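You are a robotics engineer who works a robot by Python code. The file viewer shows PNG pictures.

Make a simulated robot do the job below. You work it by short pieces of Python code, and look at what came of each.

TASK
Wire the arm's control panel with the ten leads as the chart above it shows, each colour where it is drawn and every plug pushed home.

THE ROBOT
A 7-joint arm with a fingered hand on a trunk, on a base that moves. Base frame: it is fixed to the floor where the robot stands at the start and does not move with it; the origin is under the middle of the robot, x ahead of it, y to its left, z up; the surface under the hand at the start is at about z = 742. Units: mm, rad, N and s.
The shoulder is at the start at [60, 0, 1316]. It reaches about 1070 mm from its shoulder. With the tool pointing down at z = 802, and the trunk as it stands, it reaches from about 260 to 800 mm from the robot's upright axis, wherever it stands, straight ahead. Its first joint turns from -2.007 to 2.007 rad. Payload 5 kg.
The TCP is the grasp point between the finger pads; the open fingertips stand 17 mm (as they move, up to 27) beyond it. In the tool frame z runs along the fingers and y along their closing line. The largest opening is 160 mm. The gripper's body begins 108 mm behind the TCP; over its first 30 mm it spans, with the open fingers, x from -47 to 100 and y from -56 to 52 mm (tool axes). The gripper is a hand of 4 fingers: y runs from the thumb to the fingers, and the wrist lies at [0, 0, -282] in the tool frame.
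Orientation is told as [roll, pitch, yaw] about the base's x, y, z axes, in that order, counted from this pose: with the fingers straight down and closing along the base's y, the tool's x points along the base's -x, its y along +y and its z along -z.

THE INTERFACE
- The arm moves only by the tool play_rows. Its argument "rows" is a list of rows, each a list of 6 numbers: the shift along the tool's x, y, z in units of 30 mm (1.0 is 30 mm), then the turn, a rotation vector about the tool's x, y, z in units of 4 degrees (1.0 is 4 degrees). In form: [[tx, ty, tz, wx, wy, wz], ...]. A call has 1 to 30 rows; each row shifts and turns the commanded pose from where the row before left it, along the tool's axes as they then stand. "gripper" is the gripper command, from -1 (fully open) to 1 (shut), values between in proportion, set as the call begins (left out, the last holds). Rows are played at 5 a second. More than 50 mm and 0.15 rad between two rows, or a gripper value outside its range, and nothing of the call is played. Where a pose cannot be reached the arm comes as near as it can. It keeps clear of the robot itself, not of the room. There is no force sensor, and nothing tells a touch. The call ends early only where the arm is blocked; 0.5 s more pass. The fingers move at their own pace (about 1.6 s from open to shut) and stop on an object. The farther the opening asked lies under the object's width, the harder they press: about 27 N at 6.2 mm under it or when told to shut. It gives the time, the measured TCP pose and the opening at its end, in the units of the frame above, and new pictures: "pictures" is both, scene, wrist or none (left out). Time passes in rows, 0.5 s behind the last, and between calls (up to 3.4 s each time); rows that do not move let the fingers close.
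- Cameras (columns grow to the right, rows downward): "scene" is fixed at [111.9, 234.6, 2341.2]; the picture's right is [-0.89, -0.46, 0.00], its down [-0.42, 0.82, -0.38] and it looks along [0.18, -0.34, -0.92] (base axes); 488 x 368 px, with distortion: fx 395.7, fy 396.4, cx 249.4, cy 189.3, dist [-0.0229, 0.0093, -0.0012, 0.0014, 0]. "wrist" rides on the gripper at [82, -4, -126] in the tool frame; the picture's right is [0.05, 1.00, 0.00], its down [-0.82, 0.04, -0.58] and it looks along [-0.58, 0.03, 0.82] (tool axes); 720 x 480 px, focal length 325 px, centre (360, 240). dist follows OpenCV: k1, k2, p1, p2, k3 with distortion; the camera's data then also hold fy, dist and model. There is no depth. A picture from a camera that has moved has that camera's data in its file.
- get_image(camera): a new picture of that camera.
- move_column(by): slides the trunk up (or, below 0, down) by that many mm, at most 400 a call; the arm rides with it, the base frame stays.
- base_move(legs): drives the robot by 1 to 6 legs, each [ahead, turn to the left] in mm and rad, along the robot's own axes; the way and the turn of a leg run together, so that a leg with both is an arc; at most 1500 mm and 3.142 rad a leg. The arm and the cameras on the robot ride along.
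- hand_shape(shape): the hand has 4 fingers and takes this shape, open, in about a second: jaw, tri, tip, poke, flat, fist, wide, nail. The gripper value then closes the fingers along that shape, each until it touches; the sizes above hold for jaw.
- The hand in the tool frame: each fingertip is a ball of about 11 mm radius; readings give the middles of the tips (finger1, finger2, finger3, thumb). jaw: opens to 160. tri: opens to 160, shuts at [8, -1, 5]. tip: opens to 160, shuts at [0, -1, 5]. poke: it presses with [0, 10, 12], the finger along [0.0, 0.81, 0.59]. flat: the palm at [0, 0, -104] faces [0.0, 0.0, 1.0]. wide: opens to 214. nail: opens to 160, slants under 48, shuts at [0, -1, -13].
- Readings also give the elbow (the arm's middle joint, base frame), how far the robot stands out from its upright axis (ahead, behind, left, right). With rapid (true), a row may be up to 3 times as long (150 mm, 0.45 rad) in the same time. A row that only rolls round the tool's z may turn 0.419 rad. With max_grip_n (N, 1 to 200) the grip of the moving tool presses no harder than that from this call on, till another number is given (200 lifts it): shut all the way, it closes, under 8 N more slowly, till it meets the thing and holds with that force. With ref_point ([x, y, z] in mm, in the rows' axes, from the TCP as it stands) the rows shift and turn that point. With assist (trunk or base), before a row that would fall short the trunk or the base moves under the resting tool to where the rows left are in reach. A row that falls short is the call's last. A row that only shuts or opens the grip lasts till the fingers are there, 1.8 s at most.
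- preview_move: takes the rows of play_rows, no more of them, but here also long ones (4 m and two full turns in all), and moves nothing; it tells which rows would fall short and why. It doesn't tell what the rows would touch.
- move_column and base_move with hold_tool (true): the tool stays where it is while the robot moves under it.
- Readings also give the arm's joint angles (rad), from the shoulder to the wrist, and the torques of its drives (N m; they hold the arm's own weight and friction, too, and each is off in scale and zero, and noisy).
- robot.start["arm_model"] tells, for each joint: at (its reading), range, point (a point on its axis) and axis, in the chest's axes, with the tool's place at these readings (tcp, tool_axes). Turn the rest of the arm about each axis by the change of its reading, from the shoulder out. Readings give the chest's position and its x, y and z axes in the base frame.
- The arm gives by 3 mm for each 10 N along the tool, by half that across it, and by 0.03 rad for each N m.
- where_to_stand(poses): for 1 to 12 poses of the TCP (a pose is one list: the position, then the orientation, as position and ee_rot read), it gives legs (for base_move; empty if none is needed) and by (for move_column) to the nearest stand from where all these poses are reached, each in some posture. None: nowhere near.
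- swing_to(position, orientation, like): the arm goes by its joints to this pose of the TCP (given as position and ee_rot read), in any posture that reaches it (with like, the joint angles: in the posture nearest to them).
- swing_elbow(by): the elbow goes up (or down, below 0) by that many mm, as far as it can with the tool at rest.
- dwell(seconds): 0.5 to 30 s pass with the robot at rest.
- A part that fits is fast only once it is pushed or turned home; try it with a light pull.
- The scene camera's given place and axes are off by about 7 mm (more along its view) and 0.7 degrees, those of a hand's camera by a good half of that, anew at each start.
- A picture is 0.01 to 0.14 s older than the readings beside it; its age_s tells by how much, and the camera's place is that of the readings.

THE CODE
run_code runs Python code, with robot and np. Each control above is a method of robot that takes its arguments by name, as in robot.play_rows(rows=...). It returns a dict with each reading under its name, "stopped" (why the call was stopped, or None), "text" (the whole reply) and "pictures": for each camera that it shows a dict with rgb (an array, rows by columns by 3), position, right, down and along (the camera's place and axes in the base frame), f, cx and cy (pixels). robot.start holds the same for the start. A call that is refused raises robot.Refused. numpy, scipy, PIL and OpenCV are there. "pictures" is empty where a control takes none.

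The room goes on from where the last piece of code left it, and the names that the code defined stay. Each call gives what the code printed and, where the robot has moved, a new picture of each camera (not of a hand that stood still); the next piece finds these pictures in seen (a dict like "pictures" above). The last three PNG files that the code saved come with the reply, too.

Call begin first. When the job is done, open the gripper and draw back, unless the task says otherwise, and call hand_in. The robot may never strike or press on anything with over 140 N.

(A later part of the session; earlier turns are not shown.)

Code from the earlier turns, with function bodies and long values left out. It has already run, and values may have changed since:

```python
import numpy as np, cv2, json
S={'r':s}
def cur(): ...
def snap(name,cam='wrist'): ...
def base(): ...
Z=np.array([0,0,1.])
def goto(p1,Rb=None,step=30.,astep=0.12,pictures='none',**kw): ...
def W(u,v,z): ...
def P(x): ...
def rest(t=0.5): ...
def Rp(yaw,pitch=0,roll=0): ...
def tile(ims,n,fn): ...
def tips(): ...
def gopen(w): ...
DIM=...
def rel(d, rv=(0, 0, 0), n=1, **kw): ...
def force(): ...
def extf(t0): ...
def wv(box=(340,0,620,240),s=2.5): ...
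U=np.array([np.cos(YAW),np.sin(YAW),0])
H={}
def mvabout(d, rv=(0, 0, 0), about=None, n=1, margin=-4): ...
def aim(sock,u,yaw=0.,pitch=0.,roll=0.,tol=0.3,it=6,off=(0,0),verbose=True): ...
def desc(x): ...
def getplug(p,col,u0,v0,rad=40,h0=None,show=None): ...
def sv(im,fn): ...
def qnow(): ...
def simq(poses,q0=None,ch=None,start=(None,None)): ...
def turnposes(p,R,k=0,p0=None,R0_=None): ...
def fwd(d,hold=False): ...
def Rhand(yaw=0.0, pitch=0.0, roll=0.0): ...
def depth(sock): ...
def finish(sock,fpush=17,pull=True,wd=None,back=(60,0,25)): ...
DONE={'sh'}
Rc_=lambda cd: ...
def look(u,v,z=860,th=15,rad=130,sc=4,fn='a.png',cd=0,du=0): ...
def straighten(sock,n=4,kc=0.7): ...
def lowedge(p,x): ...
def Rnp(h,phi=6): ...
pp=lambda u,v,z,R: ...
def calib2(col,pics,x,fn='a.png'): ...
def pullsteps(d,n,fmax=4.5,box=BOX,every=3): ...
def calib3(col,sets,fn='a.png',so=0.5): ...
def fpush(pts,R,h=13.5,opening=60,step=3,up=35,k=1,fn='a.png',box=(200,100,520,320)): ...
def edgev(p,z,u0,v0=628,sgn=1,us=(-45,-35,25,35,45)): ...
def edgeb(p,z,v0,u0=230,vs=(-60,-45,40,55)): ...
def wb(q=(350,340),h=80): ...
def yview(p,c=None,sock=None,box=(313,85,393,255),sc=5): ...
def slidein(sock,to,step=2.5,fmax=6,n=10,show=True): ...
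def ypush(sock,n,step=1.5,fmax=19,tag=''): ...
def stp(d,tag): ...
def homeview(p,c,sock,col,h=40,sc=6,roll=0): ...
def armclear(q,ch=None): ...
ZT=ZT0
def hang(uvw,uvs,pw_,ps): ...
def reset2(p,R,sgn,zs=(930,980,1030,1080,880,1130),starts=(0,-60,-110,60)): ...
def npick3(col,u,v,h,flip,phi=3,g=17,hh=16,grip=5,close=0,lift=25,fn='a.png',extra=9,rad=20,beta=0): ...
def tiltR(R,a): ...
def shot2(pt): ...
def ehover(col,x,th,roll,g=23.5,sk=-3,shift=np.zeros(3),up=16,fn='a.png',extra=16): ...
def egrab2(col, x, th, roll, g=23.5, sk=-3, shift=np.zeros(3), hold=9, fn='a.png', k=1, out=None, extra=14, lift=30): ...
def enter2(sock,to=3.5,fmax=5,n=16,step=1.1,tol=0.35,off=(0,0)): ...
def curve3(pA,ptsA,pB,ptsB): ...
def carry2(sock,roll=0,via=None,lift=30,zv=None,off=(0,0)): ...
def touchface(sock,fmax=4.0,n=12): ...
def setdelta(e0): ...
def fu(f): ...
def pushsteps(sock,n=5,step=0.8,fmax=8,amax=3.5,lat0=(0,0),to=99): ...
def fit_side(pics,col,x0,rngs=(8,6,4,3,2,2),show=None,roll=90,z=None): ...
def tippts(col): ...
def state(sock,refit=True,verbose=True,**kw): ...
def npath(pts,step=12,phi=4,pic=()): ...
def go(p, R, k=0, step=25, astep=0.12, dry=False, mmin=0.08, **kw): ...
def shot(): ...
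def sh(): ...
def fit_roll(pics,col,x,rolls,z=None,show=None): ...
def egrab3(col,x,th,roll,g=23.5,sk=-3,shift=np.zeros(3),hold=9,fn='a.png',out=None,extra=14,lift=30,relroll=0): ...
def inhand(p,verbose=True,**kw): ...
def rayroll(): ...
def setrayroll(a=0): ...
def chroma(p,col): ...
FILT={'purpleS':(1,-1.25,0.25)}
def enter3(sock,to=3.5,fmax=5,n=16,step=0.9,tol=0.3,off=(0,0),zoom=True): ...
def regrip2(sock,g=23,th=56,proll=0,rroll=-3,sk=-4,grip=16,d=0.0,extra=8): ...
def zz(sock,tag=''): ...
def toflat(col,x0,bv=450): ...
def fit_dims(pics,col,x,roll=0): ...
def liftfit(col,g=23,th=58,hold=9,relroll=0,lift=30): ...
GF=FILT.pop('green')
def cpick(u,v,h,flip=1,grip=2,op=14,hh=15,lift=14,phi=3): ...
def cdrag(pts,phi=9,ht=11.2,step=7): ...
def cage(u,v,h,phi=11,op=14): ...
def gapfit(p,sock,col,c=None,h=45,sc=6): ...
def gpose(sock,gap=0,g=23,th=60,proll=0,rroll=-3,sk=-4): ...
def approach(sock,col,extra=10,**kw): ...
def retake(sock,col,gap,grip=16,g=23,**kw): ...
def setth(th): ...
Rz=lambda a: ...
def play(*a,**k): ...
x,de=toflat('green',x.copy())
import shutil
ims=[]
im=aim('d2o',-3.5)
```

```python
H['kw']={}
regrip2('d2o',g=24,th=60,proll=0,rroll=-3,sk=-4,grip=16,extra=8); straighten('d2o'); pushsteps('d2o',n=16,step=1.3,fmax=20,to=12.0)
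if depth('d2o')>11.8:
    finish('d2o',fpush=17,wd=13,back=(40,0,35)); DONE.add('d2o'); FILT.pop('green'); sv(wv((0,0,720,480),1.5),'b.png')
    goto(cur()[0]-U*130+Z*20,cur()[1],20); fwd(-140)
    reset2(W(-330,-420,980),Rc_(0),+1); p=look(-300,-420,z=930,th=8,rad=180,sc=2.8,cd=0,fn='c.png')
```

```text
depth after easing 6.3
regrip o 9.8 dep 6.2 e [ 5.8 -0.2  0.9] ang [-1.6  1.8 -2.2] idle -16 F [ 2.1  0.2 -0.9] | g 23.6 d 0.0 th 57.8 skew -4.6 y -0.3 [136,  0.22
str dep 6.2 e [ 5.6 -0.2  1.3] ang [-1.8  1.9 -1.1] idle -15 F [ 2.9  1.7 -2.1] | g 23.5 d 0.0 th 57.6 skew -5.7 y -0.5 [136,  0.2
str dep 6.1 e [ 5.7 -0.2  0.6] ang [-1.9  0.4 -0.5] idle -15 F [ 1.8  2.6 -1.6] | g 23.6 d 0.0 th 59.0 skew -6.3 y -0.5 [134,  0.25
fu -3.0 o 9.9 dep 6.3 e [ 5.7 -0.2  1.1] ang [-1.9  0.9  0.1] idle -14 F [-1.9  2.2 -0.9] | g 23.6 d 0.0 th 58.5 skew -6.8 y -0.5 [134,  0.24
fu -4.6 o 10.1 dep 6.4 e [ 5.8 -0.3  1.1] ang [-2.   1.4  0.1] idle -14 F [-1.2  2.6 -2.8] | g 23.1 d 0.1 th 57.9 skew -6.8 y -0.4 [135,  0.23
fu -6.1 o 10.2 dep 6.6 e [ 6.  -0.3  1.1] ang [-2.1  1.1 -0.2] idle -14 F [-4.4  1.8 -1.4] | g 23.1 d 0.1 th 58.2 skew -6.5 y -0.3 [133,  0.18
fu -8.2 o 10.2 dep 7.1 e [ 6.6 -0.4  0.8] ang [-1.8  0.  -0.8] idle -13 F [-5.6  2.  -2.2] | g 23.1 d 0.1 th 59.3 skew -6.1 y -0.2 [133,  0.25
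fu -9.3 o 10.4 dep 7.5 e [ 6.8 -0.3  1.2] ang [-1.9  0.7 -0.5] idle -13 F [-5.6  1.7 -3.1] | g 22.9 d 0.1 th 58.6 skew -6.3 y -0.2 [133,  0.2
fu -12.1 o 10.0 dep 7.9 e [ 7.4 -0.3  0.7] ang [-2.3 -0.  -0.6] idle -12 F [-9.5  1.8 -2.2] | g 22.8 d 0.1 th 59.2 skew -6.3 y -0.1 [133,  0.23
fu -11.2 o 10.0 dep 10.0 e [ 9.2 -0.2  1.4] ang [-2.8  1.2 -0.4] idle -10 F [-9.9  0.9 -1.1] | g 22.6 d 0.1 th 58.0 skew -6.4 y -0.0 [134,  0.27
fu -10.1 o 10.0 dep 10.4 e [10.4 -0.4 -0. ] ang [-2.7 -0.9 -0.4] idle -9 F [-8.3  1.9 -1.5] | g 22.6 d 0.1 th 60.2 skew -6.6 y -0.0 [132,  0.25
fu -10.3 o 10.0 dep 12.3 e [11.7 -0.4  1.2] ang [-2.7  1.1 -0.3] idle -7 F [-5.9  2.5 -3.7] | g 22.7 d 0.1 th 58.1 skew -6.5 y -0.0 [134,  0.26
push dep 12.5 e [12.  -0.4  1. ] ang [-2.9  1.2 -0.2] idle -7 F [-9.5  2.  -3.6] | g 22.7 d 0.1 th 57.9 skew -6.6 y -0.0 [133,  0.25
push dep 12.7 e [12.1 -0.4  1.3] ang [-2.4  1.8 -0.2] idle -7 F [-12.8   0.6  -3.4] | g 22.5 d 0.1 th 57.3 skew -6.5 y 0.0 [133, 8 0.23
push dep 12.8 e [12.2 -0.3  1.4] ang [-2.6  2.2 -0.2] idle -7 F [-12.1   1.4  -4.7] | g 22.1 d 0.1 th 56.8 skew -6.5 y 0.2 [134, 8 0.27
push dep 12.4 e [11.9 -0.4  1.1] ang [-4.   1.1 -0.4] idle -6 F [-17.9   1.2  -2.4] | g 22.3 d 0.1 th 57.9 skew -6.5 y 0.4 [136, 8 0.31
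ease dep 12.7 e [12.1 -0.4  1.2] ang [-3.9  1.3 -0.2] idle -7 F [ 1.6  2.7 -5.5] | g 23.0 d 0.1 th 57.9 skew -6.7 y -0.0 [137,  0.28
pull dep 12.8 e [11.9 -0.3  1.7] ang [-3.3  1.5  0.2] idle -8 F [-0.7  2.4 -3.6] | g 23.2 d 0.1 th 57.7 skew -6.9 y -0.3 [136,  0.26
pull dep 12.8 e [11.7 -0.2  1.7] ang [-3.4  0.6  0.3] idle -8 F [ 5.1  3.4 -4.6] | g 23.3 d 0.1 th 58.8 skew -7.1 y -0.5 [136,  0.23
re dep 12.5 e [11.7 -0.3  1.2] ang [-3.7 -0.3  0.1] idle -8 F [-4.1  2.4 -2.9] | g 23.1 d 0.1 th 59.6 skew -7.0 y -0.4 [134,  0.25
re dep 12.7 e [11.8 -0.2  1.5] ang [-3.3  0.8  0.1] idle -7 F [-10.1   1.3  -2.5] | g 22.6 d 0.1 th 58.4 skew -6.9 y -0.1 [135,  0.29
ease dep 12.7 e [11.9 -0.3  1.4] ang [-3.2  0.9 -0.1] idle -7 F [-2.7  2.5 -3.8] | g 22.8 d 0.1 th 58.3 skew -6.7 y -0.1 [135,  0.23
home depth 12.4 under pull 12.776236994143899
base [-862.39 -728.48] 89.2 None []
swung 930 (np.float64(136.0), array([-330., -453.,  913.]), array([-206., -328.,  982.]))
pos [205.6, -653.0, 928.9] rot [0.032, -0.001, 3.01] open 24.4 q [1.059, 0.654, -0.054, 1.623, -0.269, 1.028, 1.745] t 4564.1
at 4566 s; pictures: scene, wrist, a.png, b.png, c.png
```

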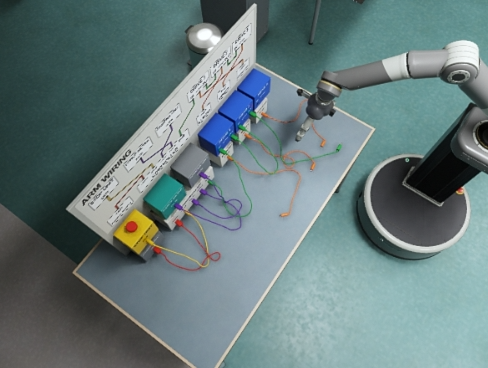

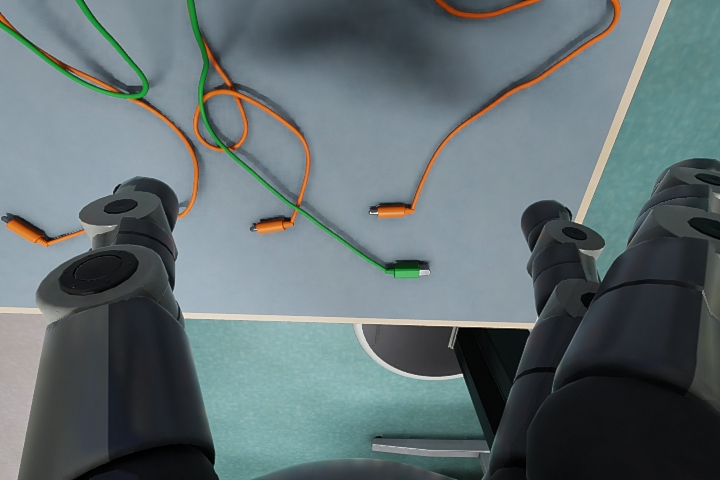

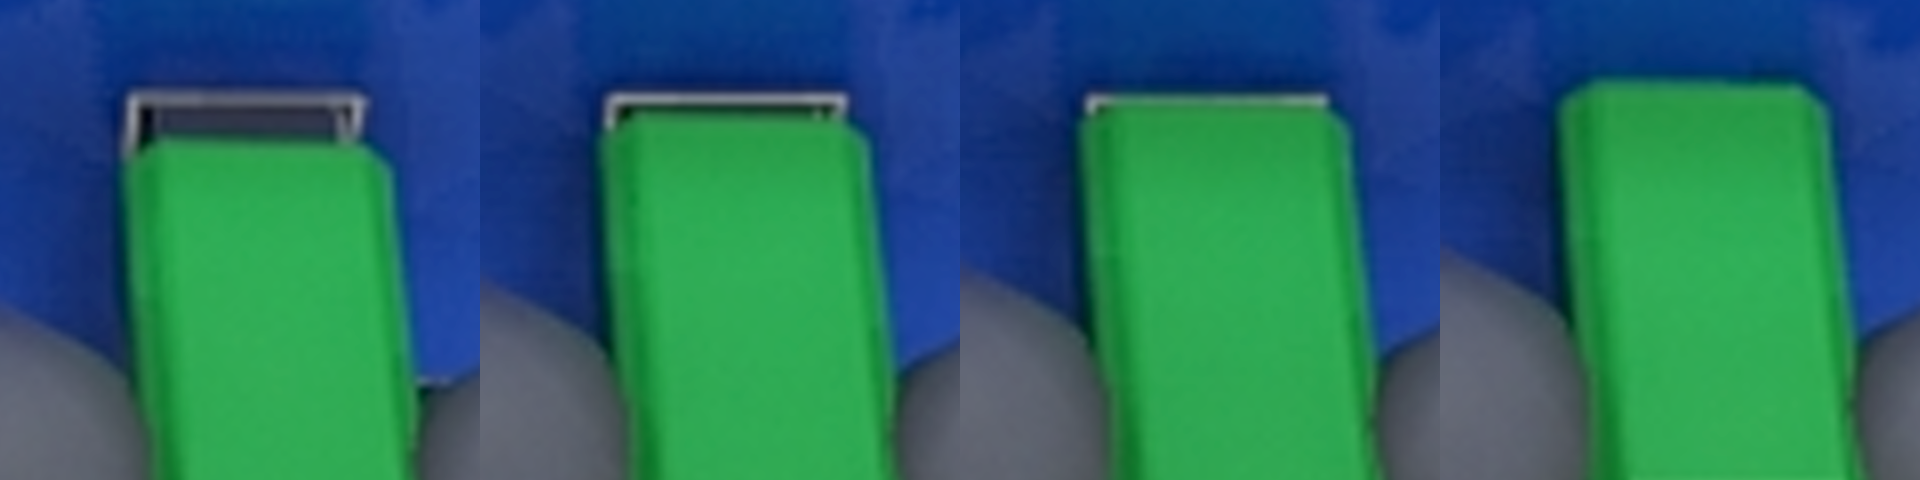

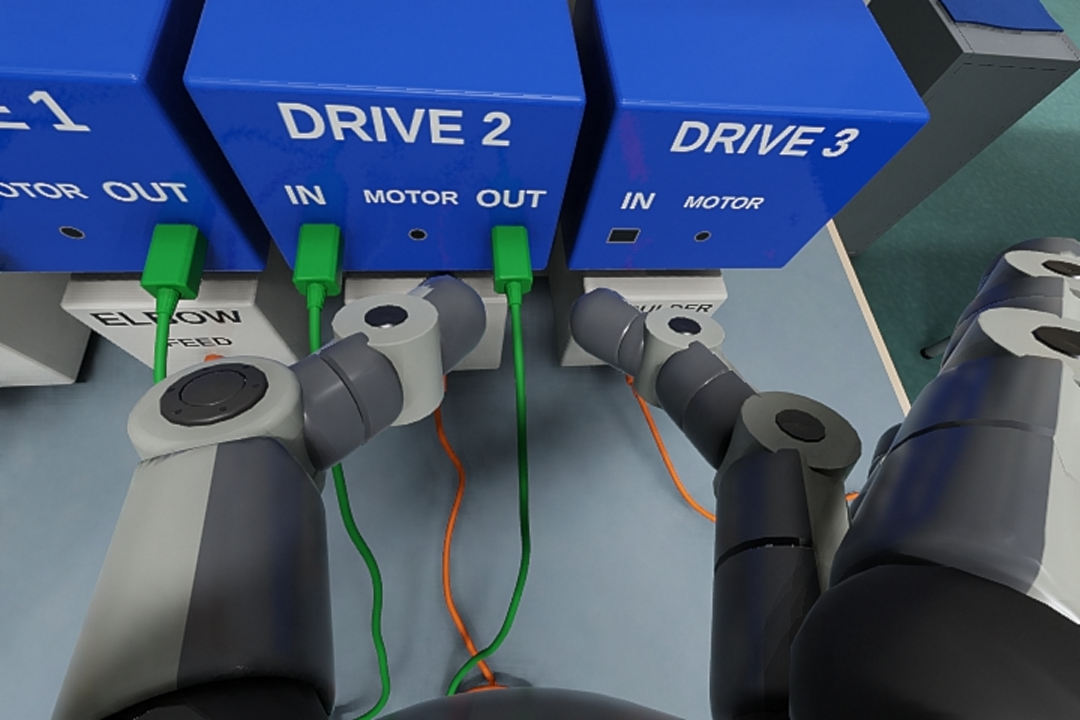

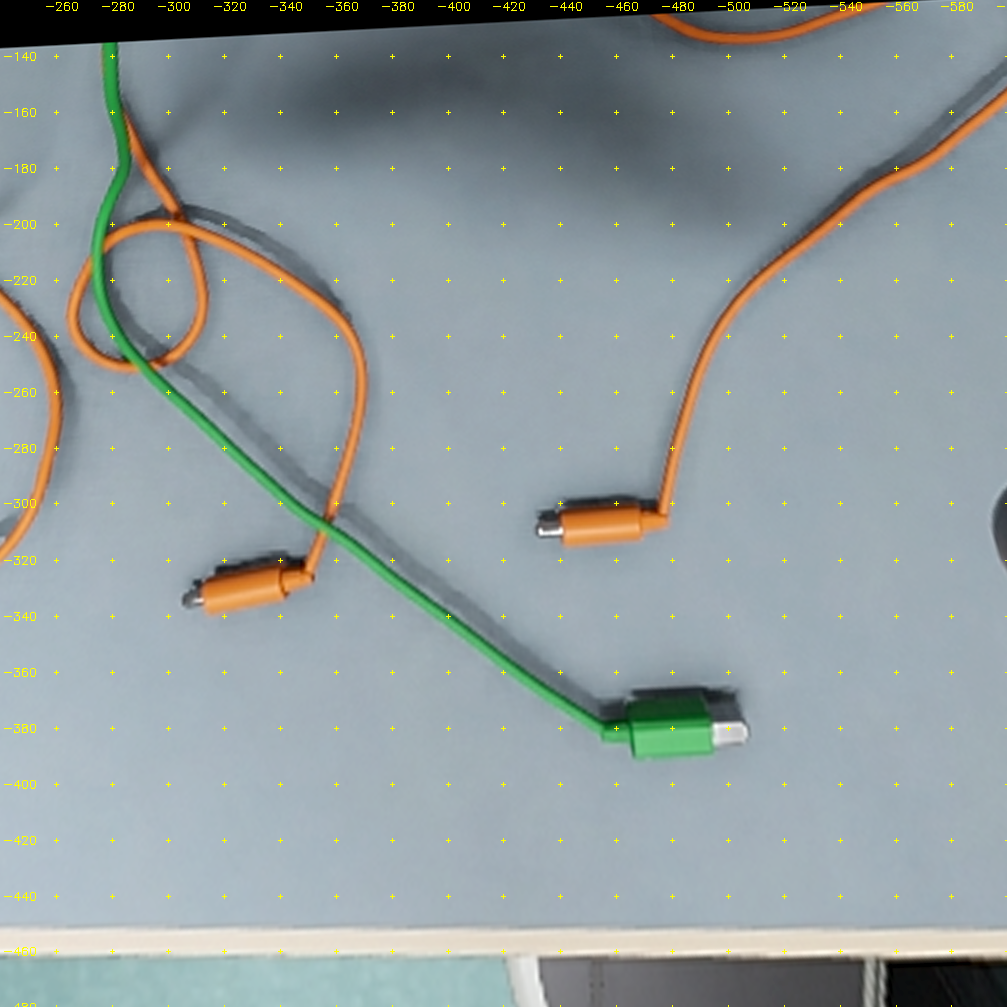

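```python
import time, inspect, types
H['kw']={}
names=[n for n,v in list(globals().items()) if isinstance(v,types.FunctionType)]
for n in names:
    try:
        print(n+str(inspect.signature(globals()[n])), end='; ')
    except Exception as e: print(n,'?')
print()
print(FILT.keys(), DONE)
```

```text
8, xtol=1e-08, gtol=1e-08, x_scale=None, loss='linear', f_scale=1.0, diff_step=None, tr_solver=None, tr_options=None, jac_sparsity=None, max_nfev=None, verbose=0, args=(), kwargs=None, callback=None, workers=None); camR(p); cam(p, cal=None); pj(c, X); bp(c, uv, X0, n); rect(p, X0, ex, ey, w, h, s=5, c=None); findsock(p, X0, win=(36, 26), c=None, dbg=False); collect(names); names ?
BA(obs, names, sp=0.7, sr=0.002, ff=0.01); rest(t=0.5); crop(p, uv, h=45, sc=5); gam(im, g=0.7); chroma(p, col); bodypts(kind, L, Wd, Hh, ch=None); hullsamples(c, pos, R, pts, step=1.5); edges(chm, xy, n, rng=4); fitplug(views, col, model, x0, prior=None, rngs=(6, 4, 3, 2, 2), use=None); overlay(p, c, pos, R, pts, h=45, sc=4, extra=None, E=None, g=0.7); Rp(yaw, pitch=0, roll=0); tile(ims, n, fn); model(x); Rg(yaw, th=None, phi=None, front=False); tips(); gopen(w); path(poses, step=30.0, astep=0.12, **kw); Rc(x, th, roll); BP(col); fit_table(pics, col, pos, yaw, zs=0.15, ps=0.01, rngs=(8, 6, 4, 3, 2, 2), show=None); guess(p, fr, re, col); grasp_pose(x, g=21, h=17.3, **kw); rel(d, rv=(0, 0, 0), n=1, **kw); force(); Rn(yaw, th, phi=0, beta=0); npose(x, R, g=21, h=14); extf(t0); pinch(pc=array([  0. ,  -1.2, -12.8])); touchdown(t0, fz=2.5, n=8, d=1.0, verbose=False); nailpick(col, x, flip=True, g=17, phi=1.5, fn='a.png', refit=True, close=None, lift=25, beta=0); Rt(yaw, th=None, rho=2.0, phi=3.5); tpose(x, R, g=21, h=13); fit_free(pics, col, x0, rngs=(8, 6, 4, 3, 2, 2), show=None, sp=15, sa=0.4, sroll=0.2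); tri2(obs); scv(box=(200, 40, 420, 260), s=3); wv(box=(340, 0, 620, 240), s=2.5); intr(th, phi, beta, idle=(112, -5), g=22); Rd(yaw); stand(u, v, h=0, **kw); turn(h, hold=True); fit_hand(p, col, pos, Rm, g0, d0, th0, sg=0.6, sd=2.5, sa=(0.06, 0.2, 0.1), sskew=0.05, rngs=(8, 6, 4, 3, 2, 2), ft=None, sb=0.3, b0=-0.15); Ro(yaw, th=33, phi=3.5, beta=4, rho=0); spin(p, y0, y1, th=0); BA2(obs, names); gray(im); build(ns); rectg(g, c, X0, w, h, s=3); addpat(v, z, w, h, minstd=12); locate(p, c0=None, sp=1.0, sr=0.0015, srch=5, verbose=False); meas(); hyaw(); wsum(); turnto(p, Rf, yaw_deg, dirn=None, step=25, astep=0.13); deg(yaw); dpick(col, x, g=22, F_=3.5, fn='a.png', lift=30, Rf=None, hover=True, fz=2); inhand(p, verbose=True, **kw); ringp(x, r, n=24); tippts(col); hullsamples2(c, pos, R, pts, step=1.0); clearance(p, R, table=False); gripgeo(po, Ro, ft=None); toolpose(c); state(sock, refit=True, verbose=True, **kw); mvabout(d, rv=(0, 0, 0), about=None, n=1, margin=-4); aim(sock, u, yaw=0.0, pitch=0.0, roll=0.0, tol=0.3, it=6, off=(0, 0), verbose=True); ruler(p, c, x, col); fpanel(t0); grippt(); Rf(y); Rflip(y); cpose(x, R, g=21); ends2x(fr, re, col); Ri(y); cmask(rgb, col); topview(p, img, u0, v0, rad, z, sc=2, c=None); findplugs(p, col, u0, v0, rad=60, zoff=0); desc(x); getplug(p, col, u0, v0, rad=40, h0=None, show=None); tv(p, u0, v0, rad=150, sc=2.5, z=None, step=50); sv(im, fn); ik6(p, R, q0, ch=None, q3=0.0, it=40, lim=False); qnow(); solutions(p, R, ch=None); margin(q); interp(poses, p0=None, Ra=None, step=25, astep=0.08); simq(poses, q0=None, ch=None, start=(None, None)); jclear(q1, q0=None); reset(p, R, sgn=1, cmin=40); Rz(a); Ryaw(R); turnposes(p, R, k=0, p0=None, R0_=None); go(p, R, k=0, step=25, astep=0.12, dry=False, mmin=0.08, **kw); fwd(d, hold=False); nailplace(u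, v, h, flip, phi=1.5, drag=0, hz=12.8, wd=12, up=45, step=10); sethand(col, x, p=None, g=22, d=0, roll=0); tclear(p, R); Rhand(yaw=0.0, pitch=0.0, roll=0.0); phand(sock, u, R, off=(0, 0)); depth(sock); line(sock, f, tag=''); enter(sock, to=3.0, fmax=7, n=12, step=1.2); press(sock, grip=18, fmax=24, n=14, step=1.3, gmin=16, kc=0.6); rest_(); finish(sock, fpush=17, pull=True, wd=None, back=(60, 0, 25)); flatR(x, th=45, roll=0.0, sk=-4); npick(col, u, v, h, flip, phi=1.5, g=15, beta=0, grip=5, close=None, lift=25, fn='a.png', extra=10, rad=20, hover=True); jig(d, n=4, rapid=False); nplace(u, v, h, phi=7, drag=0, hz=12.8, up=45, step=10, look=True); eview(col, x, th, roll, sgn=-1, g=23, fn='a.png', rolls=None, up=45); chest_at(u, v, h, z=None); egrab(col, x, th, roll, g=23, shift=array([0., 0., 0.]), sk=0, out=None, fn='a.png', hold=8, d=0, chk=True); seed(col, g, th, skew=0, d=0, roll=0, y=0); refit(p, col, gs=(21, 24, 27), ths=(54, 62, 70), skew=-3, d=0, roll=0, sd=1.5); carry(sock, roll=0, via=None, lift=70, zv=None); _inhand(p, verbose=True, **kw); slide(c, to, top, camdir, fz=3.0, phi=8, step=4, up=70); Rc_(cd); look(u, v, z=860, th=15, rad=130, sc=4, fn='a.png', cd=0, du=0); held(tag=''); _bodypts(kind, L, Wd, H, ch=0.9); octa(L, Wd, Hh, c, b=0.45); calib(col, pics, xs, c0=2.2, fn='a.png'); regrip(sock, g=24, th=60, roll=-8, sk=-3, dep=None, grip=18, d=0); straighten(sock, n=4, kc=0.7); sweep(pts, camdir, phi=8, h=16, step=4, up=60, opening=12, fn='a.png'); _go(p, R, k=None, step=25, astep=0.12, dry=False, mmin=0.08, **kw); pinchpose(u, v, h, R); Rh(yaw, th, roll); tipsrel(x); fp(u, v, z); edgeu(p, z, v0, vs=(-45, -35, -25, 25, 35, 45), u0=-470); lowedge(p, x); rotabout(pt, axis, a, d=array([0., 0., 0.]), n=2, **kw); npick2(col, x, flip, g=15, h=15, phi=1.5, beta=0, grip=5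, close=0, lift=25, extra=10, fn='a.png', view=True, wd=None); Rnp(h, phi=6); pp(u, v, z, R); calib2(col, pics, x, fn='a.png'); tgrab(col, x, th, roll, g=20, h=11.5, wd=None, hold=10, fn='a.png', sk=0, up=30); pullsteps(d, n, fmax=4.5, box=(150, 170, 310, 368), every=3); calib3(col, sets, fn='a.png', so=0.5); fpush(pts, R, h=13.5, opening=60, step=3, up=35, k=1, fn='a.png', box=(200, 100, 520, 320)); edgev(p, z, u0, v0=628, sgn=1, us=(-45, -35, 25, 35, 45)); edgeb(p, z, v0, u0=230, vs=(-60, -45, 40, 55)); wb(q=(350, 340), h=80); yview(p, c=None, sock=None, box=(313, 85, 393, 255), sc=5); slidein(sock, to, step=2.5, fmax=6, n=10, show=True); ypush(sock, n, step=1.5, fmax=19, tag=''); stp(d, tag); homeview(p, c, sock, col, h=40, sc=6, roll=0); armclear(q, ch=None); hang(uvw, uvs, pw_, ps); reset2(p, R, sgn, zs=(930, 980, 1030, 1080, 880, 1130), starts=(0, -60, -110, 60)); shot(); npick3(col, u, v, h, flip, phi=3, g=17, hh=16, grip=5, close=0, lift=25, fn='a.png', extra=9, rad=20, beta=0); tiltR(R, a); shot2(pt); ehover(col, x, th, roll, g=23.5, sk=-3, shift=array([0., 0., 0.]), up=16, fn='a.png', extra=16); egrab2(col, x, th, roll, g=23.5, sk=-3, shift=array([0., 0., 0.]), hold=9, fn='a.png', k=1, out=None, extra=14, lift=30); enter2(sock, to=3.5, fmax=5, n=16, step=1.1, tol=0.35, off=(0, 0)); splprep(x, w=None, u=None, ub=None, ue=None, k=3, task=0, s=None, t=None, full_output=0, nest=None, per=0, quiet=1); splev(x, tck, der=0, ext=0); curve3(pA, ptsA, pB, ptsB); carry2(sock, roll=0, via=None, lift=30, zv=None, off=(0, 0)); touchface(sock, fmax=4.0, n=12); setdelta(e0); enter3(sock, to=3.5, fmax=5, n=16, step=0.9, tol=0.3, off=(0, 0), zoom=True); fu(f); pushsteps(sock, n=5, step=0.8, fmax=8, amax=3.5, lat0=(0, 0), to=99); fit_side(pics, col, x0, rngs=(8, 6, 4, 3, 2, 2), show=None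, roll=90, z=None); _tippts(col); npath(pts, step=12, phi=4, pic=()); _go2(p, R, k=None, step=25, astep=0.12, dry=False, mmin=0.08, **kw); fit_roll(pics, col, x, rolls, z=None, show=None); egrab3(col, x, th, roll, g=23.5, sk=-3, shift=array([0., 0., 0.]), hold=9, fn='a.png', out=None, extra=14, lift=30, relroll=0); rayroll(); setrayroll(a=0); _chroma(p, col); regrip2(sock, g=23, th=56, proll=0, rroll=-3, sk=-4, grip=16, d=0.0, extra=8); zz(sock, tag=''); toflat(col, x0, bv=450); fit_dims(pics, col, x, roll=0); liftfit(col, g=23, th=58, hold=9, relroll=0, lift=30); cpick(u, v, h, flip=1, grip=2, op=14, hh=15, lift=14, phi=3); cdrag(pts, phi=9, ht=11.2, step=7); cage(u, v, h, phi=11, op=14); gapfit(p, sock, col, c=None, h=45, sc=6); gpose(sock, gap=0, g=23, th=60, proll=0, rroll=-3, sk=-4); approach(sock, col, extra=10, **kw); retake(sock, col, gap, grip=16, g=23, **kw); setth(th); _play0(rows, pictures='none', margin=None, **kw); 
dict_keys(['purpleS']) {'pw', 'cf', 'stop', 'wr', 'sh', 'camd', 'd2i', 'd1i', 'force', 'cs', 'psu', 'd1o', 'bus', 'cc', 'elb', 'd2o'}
at 4566 s; pictures: none, as the robot has not moved
```

```python
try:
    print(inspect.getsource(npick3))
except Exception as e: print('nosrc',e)
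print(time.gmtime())
print(DIM)
p=look(-380,-494,z=860,th=15,rad=70,sc=7)
print(type(p))
```

```text
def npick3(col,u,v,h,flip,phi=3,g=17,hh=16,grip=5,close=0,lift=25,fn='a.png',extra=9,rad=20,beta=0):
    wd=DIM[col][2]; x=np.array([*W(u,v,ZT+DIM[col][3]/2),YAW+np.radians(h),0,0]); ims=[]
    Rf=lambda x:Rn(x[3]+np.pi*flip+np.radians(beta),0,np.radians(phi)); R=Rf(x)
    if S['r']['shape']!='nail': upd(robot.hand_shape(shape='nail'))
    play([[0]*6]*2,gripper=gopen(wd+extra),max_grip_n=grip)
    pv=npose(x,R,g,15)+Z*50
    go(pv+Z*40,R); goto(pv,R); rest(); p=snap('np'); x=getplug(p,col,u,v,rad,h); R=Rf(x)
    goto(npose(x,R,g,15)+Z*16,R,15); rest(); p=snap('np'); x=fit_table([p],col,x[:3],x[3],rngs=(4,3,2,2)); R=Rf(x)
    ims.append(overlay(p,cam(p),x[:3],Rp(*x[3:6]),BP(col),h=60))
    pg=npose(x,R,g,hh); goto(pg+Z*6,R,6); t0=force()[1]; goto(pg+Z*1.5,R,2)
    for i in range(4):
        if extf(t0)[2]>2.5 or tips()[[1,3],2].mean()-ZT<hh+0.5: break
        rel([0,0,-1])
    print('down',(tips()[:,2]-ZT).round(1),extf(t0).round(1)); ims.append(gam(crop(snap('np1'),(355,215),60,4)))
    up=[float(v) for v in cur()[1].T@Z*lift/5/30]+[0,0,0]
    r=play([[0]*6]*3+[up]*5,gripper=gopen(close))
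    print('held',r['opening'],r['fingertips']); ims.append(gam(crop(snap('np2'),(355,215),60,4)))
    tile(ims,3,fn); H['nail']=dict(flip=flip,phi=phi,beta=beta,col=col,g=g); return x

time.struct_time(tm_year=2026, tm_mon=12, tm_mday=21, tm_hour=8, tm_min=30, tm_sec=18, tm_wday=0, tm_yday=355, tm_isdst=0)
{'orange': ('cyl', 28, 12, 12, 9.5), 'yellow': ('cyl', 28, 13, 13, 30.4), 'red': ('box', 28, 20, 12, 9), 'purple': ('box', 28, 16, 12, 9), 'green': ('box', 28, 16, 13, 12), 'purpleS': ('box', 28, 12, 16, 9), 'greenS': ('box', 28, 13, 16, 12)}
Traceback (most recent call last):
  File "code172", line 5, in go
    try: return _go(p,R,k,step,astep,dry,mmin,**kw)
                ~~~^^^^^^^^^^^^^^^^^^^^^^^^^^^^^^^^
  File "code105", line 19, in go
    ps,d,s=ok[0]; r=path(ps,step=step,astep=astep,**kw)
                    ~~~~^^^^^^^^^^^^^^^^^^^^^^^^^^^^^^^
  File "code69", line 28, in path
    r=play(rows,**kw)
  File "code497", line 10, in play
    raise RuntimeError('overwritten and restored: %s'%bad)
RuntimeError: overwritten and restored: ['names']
at 4566 s; pictures: none, as the robot has not moved
```

```python
p=look(-385,-494,z=860,th=15,rad=80,sc=6,fn='c.png')
x=getplug(p,'green',-380,-494,30,270,show='b.png'); print(desc(x))
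xs=getplug(p,'greenS',-380,-494,30,270,show='d.png'); print(desc(xs))
```

```text
plug green P [-378.73 -490.63  748.2 ] yaw -86.5 pitch,roll [ 0. -0.] bias -2.29 n 45 med 0.04
(-378.7,-490.6) h-86.5
plug greenS P [-378.14 -492.85  749.7 ] yaw -86.4 pitch,roll [ 0.01 -0.  ] bias -0.42 n 58 med 0.05
(-378.1,-492.8) h-86.4
at 4568 s; pictures: scene, wrist, c.png, b.png, d.png
```

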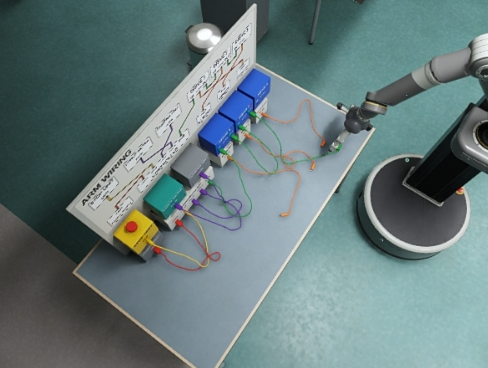

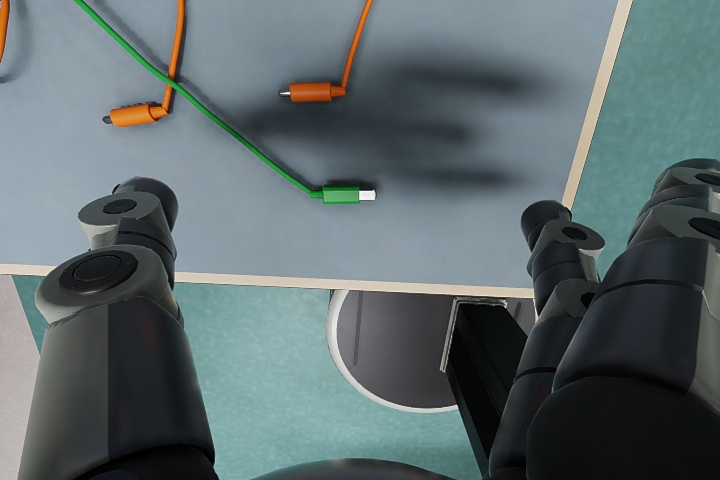

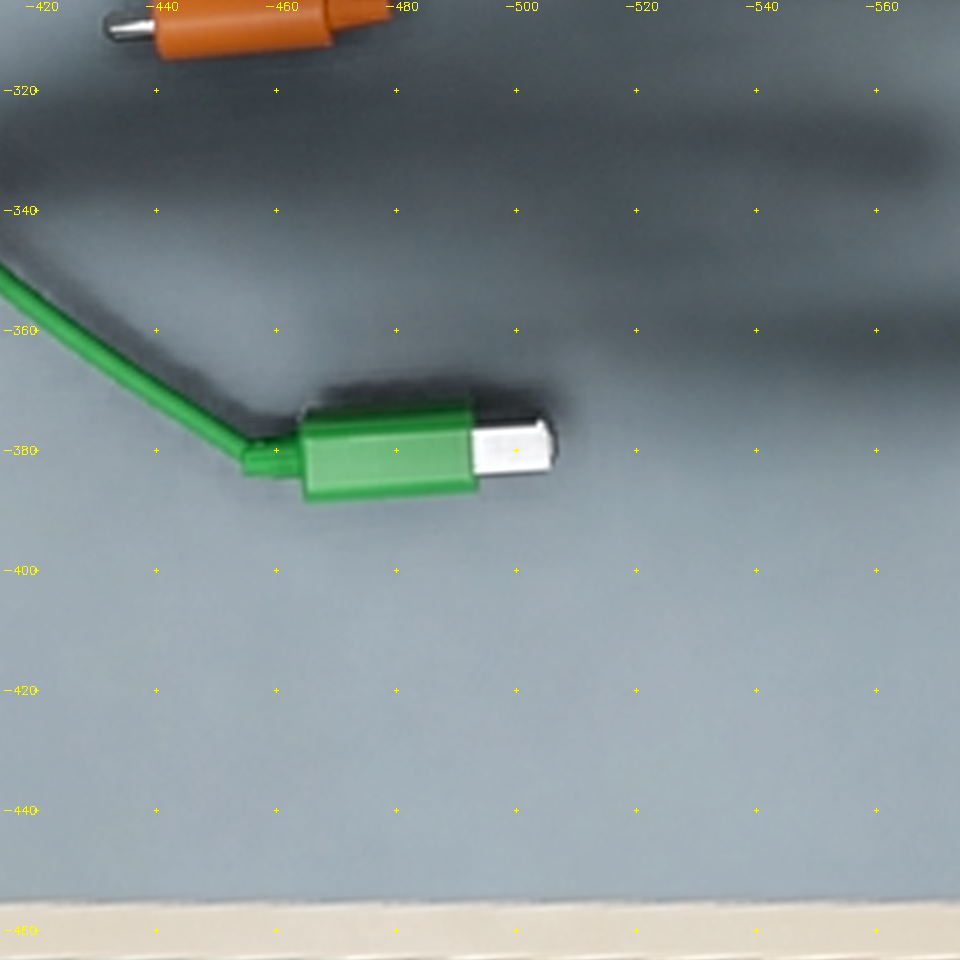

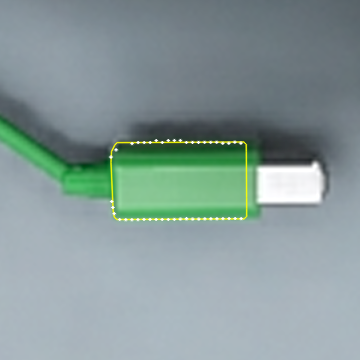

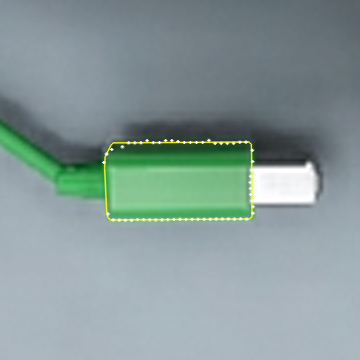

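```python
print(qnow().round(2), base())
```

```text
[ 1.02  0.56 -0.15  2.09 -0.15  0.3   1.98] [-361.9  -889.6     1.43]
at 4568 s; pictures: none, as the robot has not moved
```

```python
H['nail']=dict(flip=1,phi=3,beta=0,col='greenS',g=17)
def simseq(pts,phi=4,verbose=True):
    q=qnow(); st_=cur(); out=[]
    for (u,v,z,h) in pts:
        Rq=Rnp(h,phi); pq=pp(u,v,z,Rq); best=None
        for k_ in (0,1,-1):
            ps,d=turnposes(pq,Rq,k_,p0=st_[0],R0_=st_[1])
            if abs(d)>5.9: continue
            s=simq(ps,q0=q,start=st_)
            if s['margin']>0.08 and s['err']<0.01: best=(k_,round(np.degrees(d)),s); break
            if best is None: best=(k_,round(np.degrees(d)),s)
        print((u,v,z,h),best); q=best[2]['q']; st_=(pq,Rq)
simseq([(-379,-476,100,273.6),(-379,-476,16,273.6),(-360,-450,90,262),(-370,-360,130,215),(-390,-280,130,170),(-420,-210,90,120),(-459.5,-170,16,82)])
```

```text
(-379, -476, 100, 273.6) (0, -87, {'q': array([ 1.17,  0.73, -0.02,  1.82, -0.15,  0.76,  3.21]), 'margin': np.float64(-0.21), 'q6min': np.float64(0.33), 'err': np.float64(0.001)})
(-379, -476, 16, 273.6) (0, 0, {'q': array([ 1.17,  0.91, -0.01,  1.77, -0.09,  0.61,  3.24]), 'margin': np.float64(-0.24), 'q6min': np.float64(0.61), 'err': np.float64(0.0)})
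(-360, -450, 90, 262) (0, -12, {'q': array([ 1.16,  0.8 , -0.01,  1.73, -0.14,  0.79,  3.42]), 'margin': np.float64(-0.42), 'q6min': np.float64(0.66), 'err': np.float64(0.0)})
(-370, -360, 130, 215) (0, -47, {'q': array([ 1.02,  0.75, -0.  ,  1.67, -0.11,  0.85,  4.33]), 'margin': np.float64(-1.33), 'q6min': np.float64(0.8), 'err': np.float64(0.001)})
(-390, -280, 130, 170) (0, -45, {'q': array([ 0.89,  0.78, -0.  ,  1.61, -0.14,  0.81,  5.29]), 'margin': np.float64(-2.29), 'q6min': np.float64(0.81), 'err': np.float64(0.001)})
(-420, -210, 90, 120) (0, -50, {'q': array([ 0.74,  0.9 , -0.  ,  1.51, -0.23,  0.78,  6.4 ]), 'margin': np.float64(-3.4), 'q6min': np.float64(0.77), 'err': np.float64(0.0)})
(-459.5, -170, 16, 82) (0, -38, {'q': array([ 0.64,  1.06, -0.  ,  1.41, -0.29,  0.74,  7.23]), 'margin': np.float64(-4.23), 'q6min': np.float64(0.74), 'err': np.float64(0.001)})
at 4568 s; pictures: none, as the robot has not moved
```

```python
H['nail']=dict(flip=1,phi=3,beta=-11,col='greenS',g=17)
simseq([(-379,-476,100,273.6),(-379,-476,16,273.6)])
x=npick3('greenS',-378,-493,273.6,1,hh=18.5,g=16,extra=12,beta=-11)
print(qnow().round(2))
```

```text
(-379, -476, 100, 273.6) (1, 262, {'q': array([ 1.19,  0.73, -0.  ,  1.83, -0.14,  0.75, -2.89]), 'margin': np.float64(0.12), 'q6min': np.float64(0.29), 'err': np.float64(0.001)})
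(-379, -476, 16, 273.6) (0, 0, {'q': array([ 1.19,  0.91, -0.  ,  1.78, -0.09,  0.6 , -2.86]), 'margin': np.float64(0.12), 'q6min': np.float64(0.6), 'err': np.float64(0.0)})
[(-98, {'q': array([ 1.18,  0.71, -0.01,  1.84, -0.14,  0.74,  3.4 ]), 'margin': np.float64(-0.4), 'q6min': np.float64(0.33), 'err': np.float64(0.001)})]
preview: every row is in reach | fingertips at the last pose, as now bent (base frame): [[25.0, -701.0, 852.0], [130.0, -699.0, 846.0], [39.0, -643.0, 853.0], [176.0, -711.0, 846.0]]
plug greenS P [-378.19 -493.87  749.7 ] yaw -86.1 pitch,roll [0.01 0.  ] bias -0.42 n 81 med 0.06
plug greenS P [-378.13 -492.65  749.7 ] yaw -86.4 pitch,roll [-0.    0.09] bias -0.35 n 86 med 0.11
down [25.6 19.1 27.6 19.4] [-1.4 -0.3  2.8]
held 5.2 [[30.3, 106.2, 0.9], [0.7, 12.1, -11.7], [-29.7, 101.0, 2.1], [0.1, -17.3, -14.2]]
[ 0.65  0.99 -0.68  1.82  0.69  0.87  2.74]
at 4583 s; pictures: scene, wrist, a.png
```

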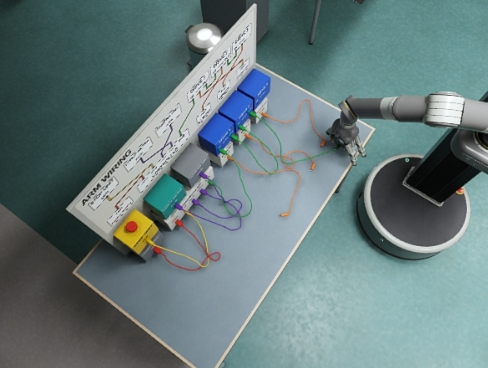

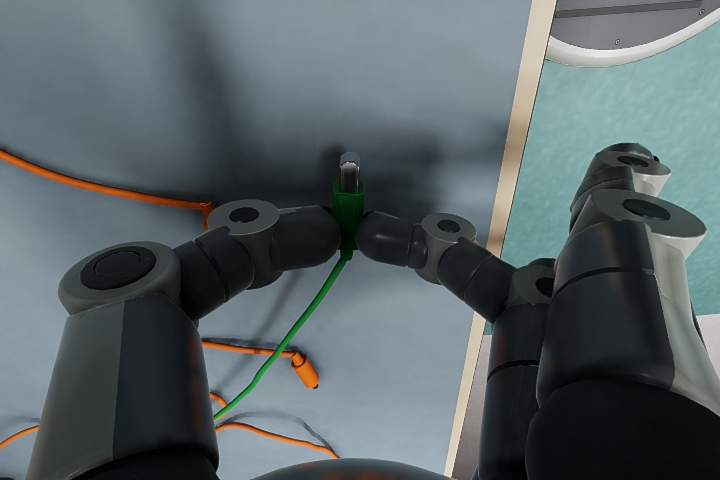

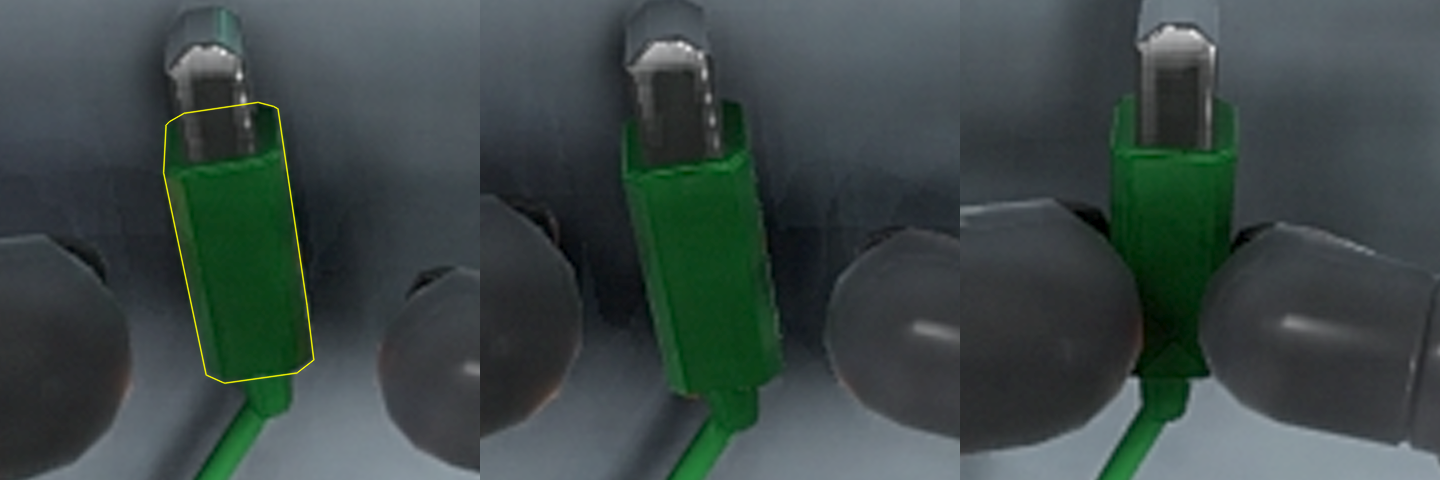

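```python
p0_,Rq=cur()
goto(p0_-Z*16,Rq,6); t0=force()[1]; goto(p0_-Z*23,Rq,3); print((tips()[:,2]-ZT).round(1),extf(t0).round(1))
for w in (10,16,24): play([[0]*6],gripper=gopen(w))
goto(cur()[0]+Z*90,Rq,15); rest(); p=snap('pl')
x=getplug(p,'greenS',-380,-492,30,265,show='b.png'); print(desc(x), qnow().round(2))
```

```text
[15.4 22.9 13.5 23.9] [ 0.  -0.3  1.1]
plug greenS P [-382.13 -493.25  749.7 ] yaw -97.4 pitch,roll [0. 0.] bias -0.43 n 61 med 0.07
(-382.1,-493.2) h-97.4 [ 0.59  0.86 -0.76  1.85  0.55  0.98  2.77]
at 4589 s; pictures: scene, wrist, b.png
```

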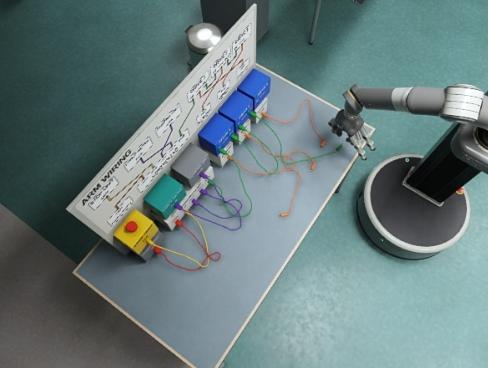

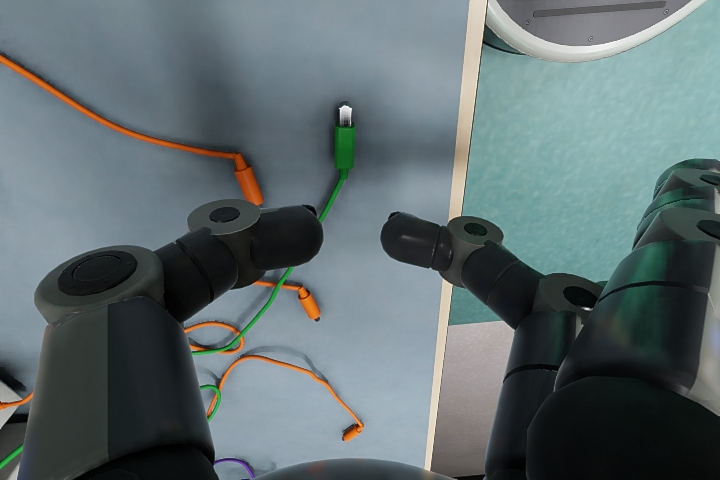

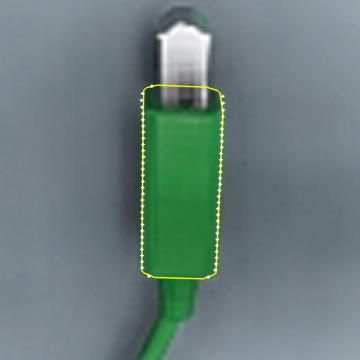

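```python
H['nail']=dict(flip=1,phi=3,beta=0,col='greenS',g=16)
for h_ in (352,82,172,258):
    Rq=Rnp(h_,3); go(pp(-380,-476,130,Rq),Rq,k=0); print(h_,qnow().round(2))
```

```text
352 [ 0.8   0.7  -0.44  1.87  0.17  0.79  1.61]
82 [ 1.13  0.62 -0.04  1.94 -0.18  0.63  0.39]
172 [ 1.54  0.67  0.43  1.92 -0.56  0.7  -0.95]
258 [ 1.74  0.8   0.7   1.85 -0.9   0.92 -2.31]
at 4603 s; pictures: scene, wrist
```

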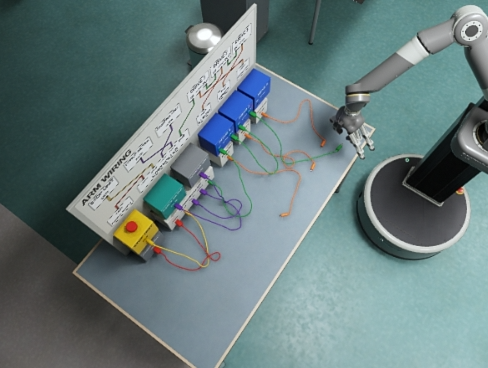

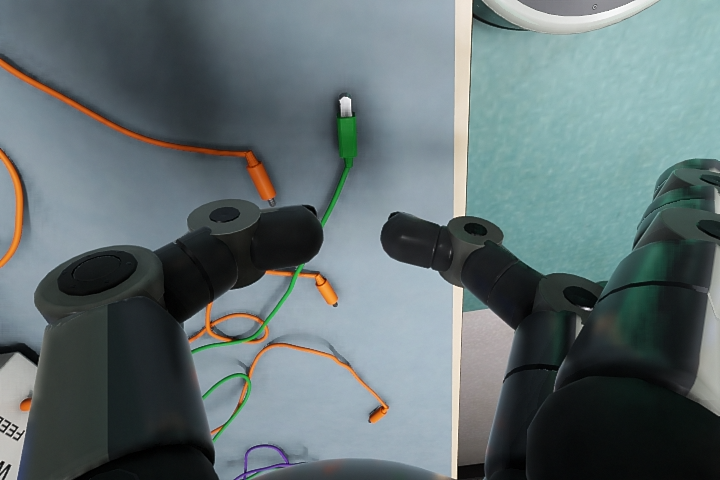

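```python
x=npick3('greenS',-382,-493,262.6,1,hh=18.5,g=16,extra=11,beta=0)
print(qnow().round(2))
simseq([(-360,-450,90,255),(-370,-360,130,215),(-390,-280,130,170),(-420,-210,90,120),(-459.5,-170,16,82)])
```

```text
plug greenS P [-381.77 -493.56  749.7 ] yaw -97.6 pitch,roll [ 0.01 -0.03] bias -0.42 n 77 med 0.11
plug greenS P [-381.55 -492.99  749.7 ] yaw -97.5 pitch,roll [0.02 0.03] bias -0.25 n 90 med 0.13
down [26.7 17.2 25.4 17.2] [ 0.1 -0.3  1.1]
held 6.0 [[30.2, 100.3, 2.1], [0.0, 12.3, -12.3], [-30.0, 101.2, 2.6], [0.3, -17.2, -13.9]]
[ 1.66  0.96  0.6   1.82 -1.    0.79 -2.25]
(-360, -450, 90, 255) (0, -8, {'q': array([ 1.5 ,  0.85,  0.44,  1.73, -0.66,  0.84, -2.38]), 'margin': np.float64(0.35), 'q6min': np.float64(0.8), 'err': np.float64(0.0)})
(-370, -360, 130, 215) (0, -40, {'q': array([ 1.15,  0.76,  0.17,  1.66, -0.29,  0.85, -1.82]), 'margin': np.float64(0.51), 'q6min': np.float64(0.83), 'err': np.float64(0.0)})
(-390, -280, 130, 170) (0, -45, {'q': array([ 0.93,  0.78,  0.06,  1.61, -0.2 ,  0.82, -0.95]), 'margin': np.float64(0.83), 'q6min': np.float64(0.82), 'err': np.float64(0.001)})
(-420, -210, 90, 120) (0, -50, {'q': array([ 0.75,  0.9 ,  0.02,  1.51, -0.26,  0.78,  0.13]), 'margin': np.float64(0.96), 'q6min': np.float64(0.77), 'err': np.float64(0.001)})
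(-459.5, -170, 16, 82) (0, -38, {'q': array([ 0.64,  1.06,  0.01,  1.41, -0.31,  0.75,  0.95]), 'margin': np.float64(1.06), 'q6min': np.float64(0.75), 'err': np.float64(0.0)})
at 4612 s; pictures: scene, wrist, a.png
```

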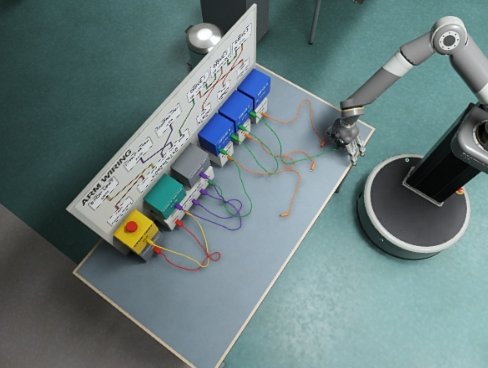

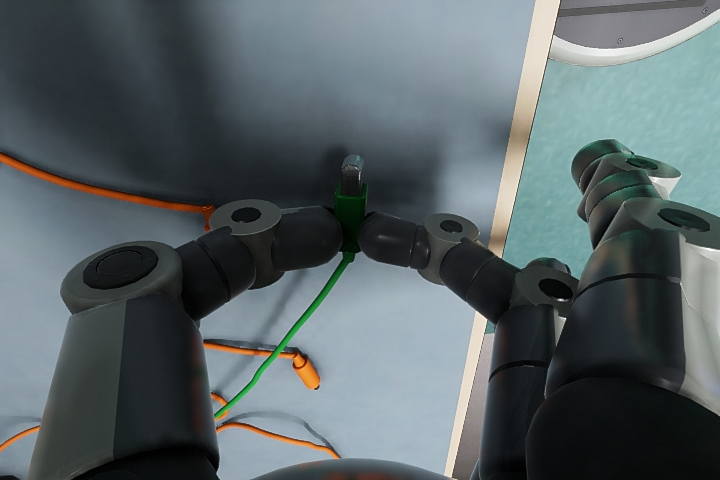

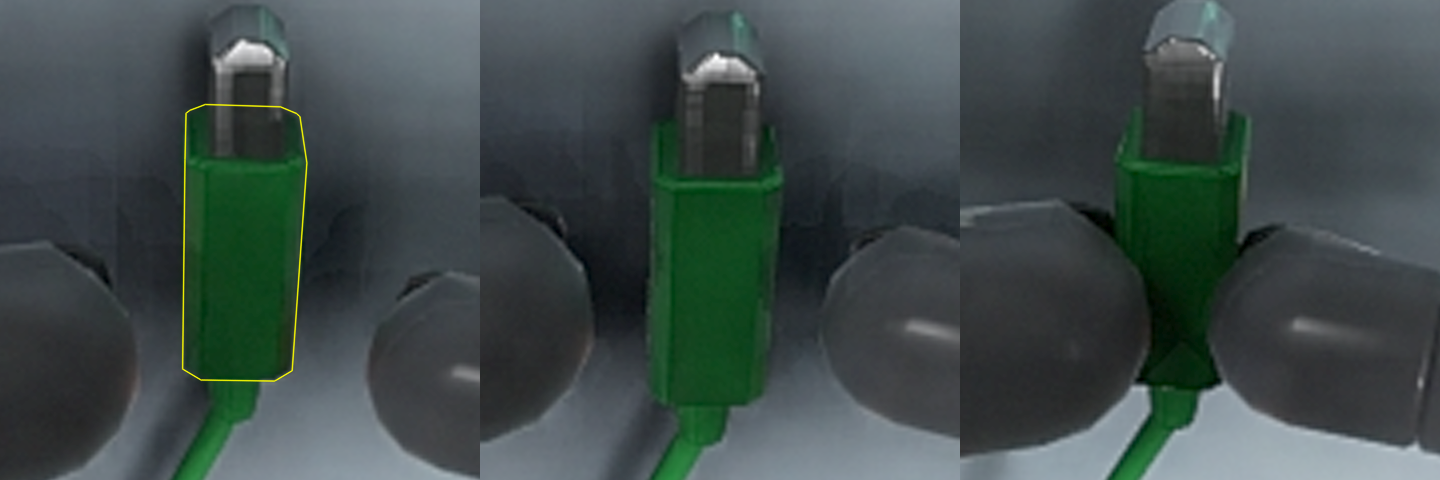

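```python
ims=[]; BX=(190,70,360,283)
npath([(-365,-455,90,255),(-385,-370,130,215),(-410,-290,130,175),(-420,-215,90,130)],pic=(1,2,3))
tile(ims,3,'a.png')
```

```text
opening 5.7 z 820
 opening 5.7 z 858
 opening 5.1 z 858
 opening 5.1 z 819
at 4620 s; pictures: scene, wrist, a.png
```

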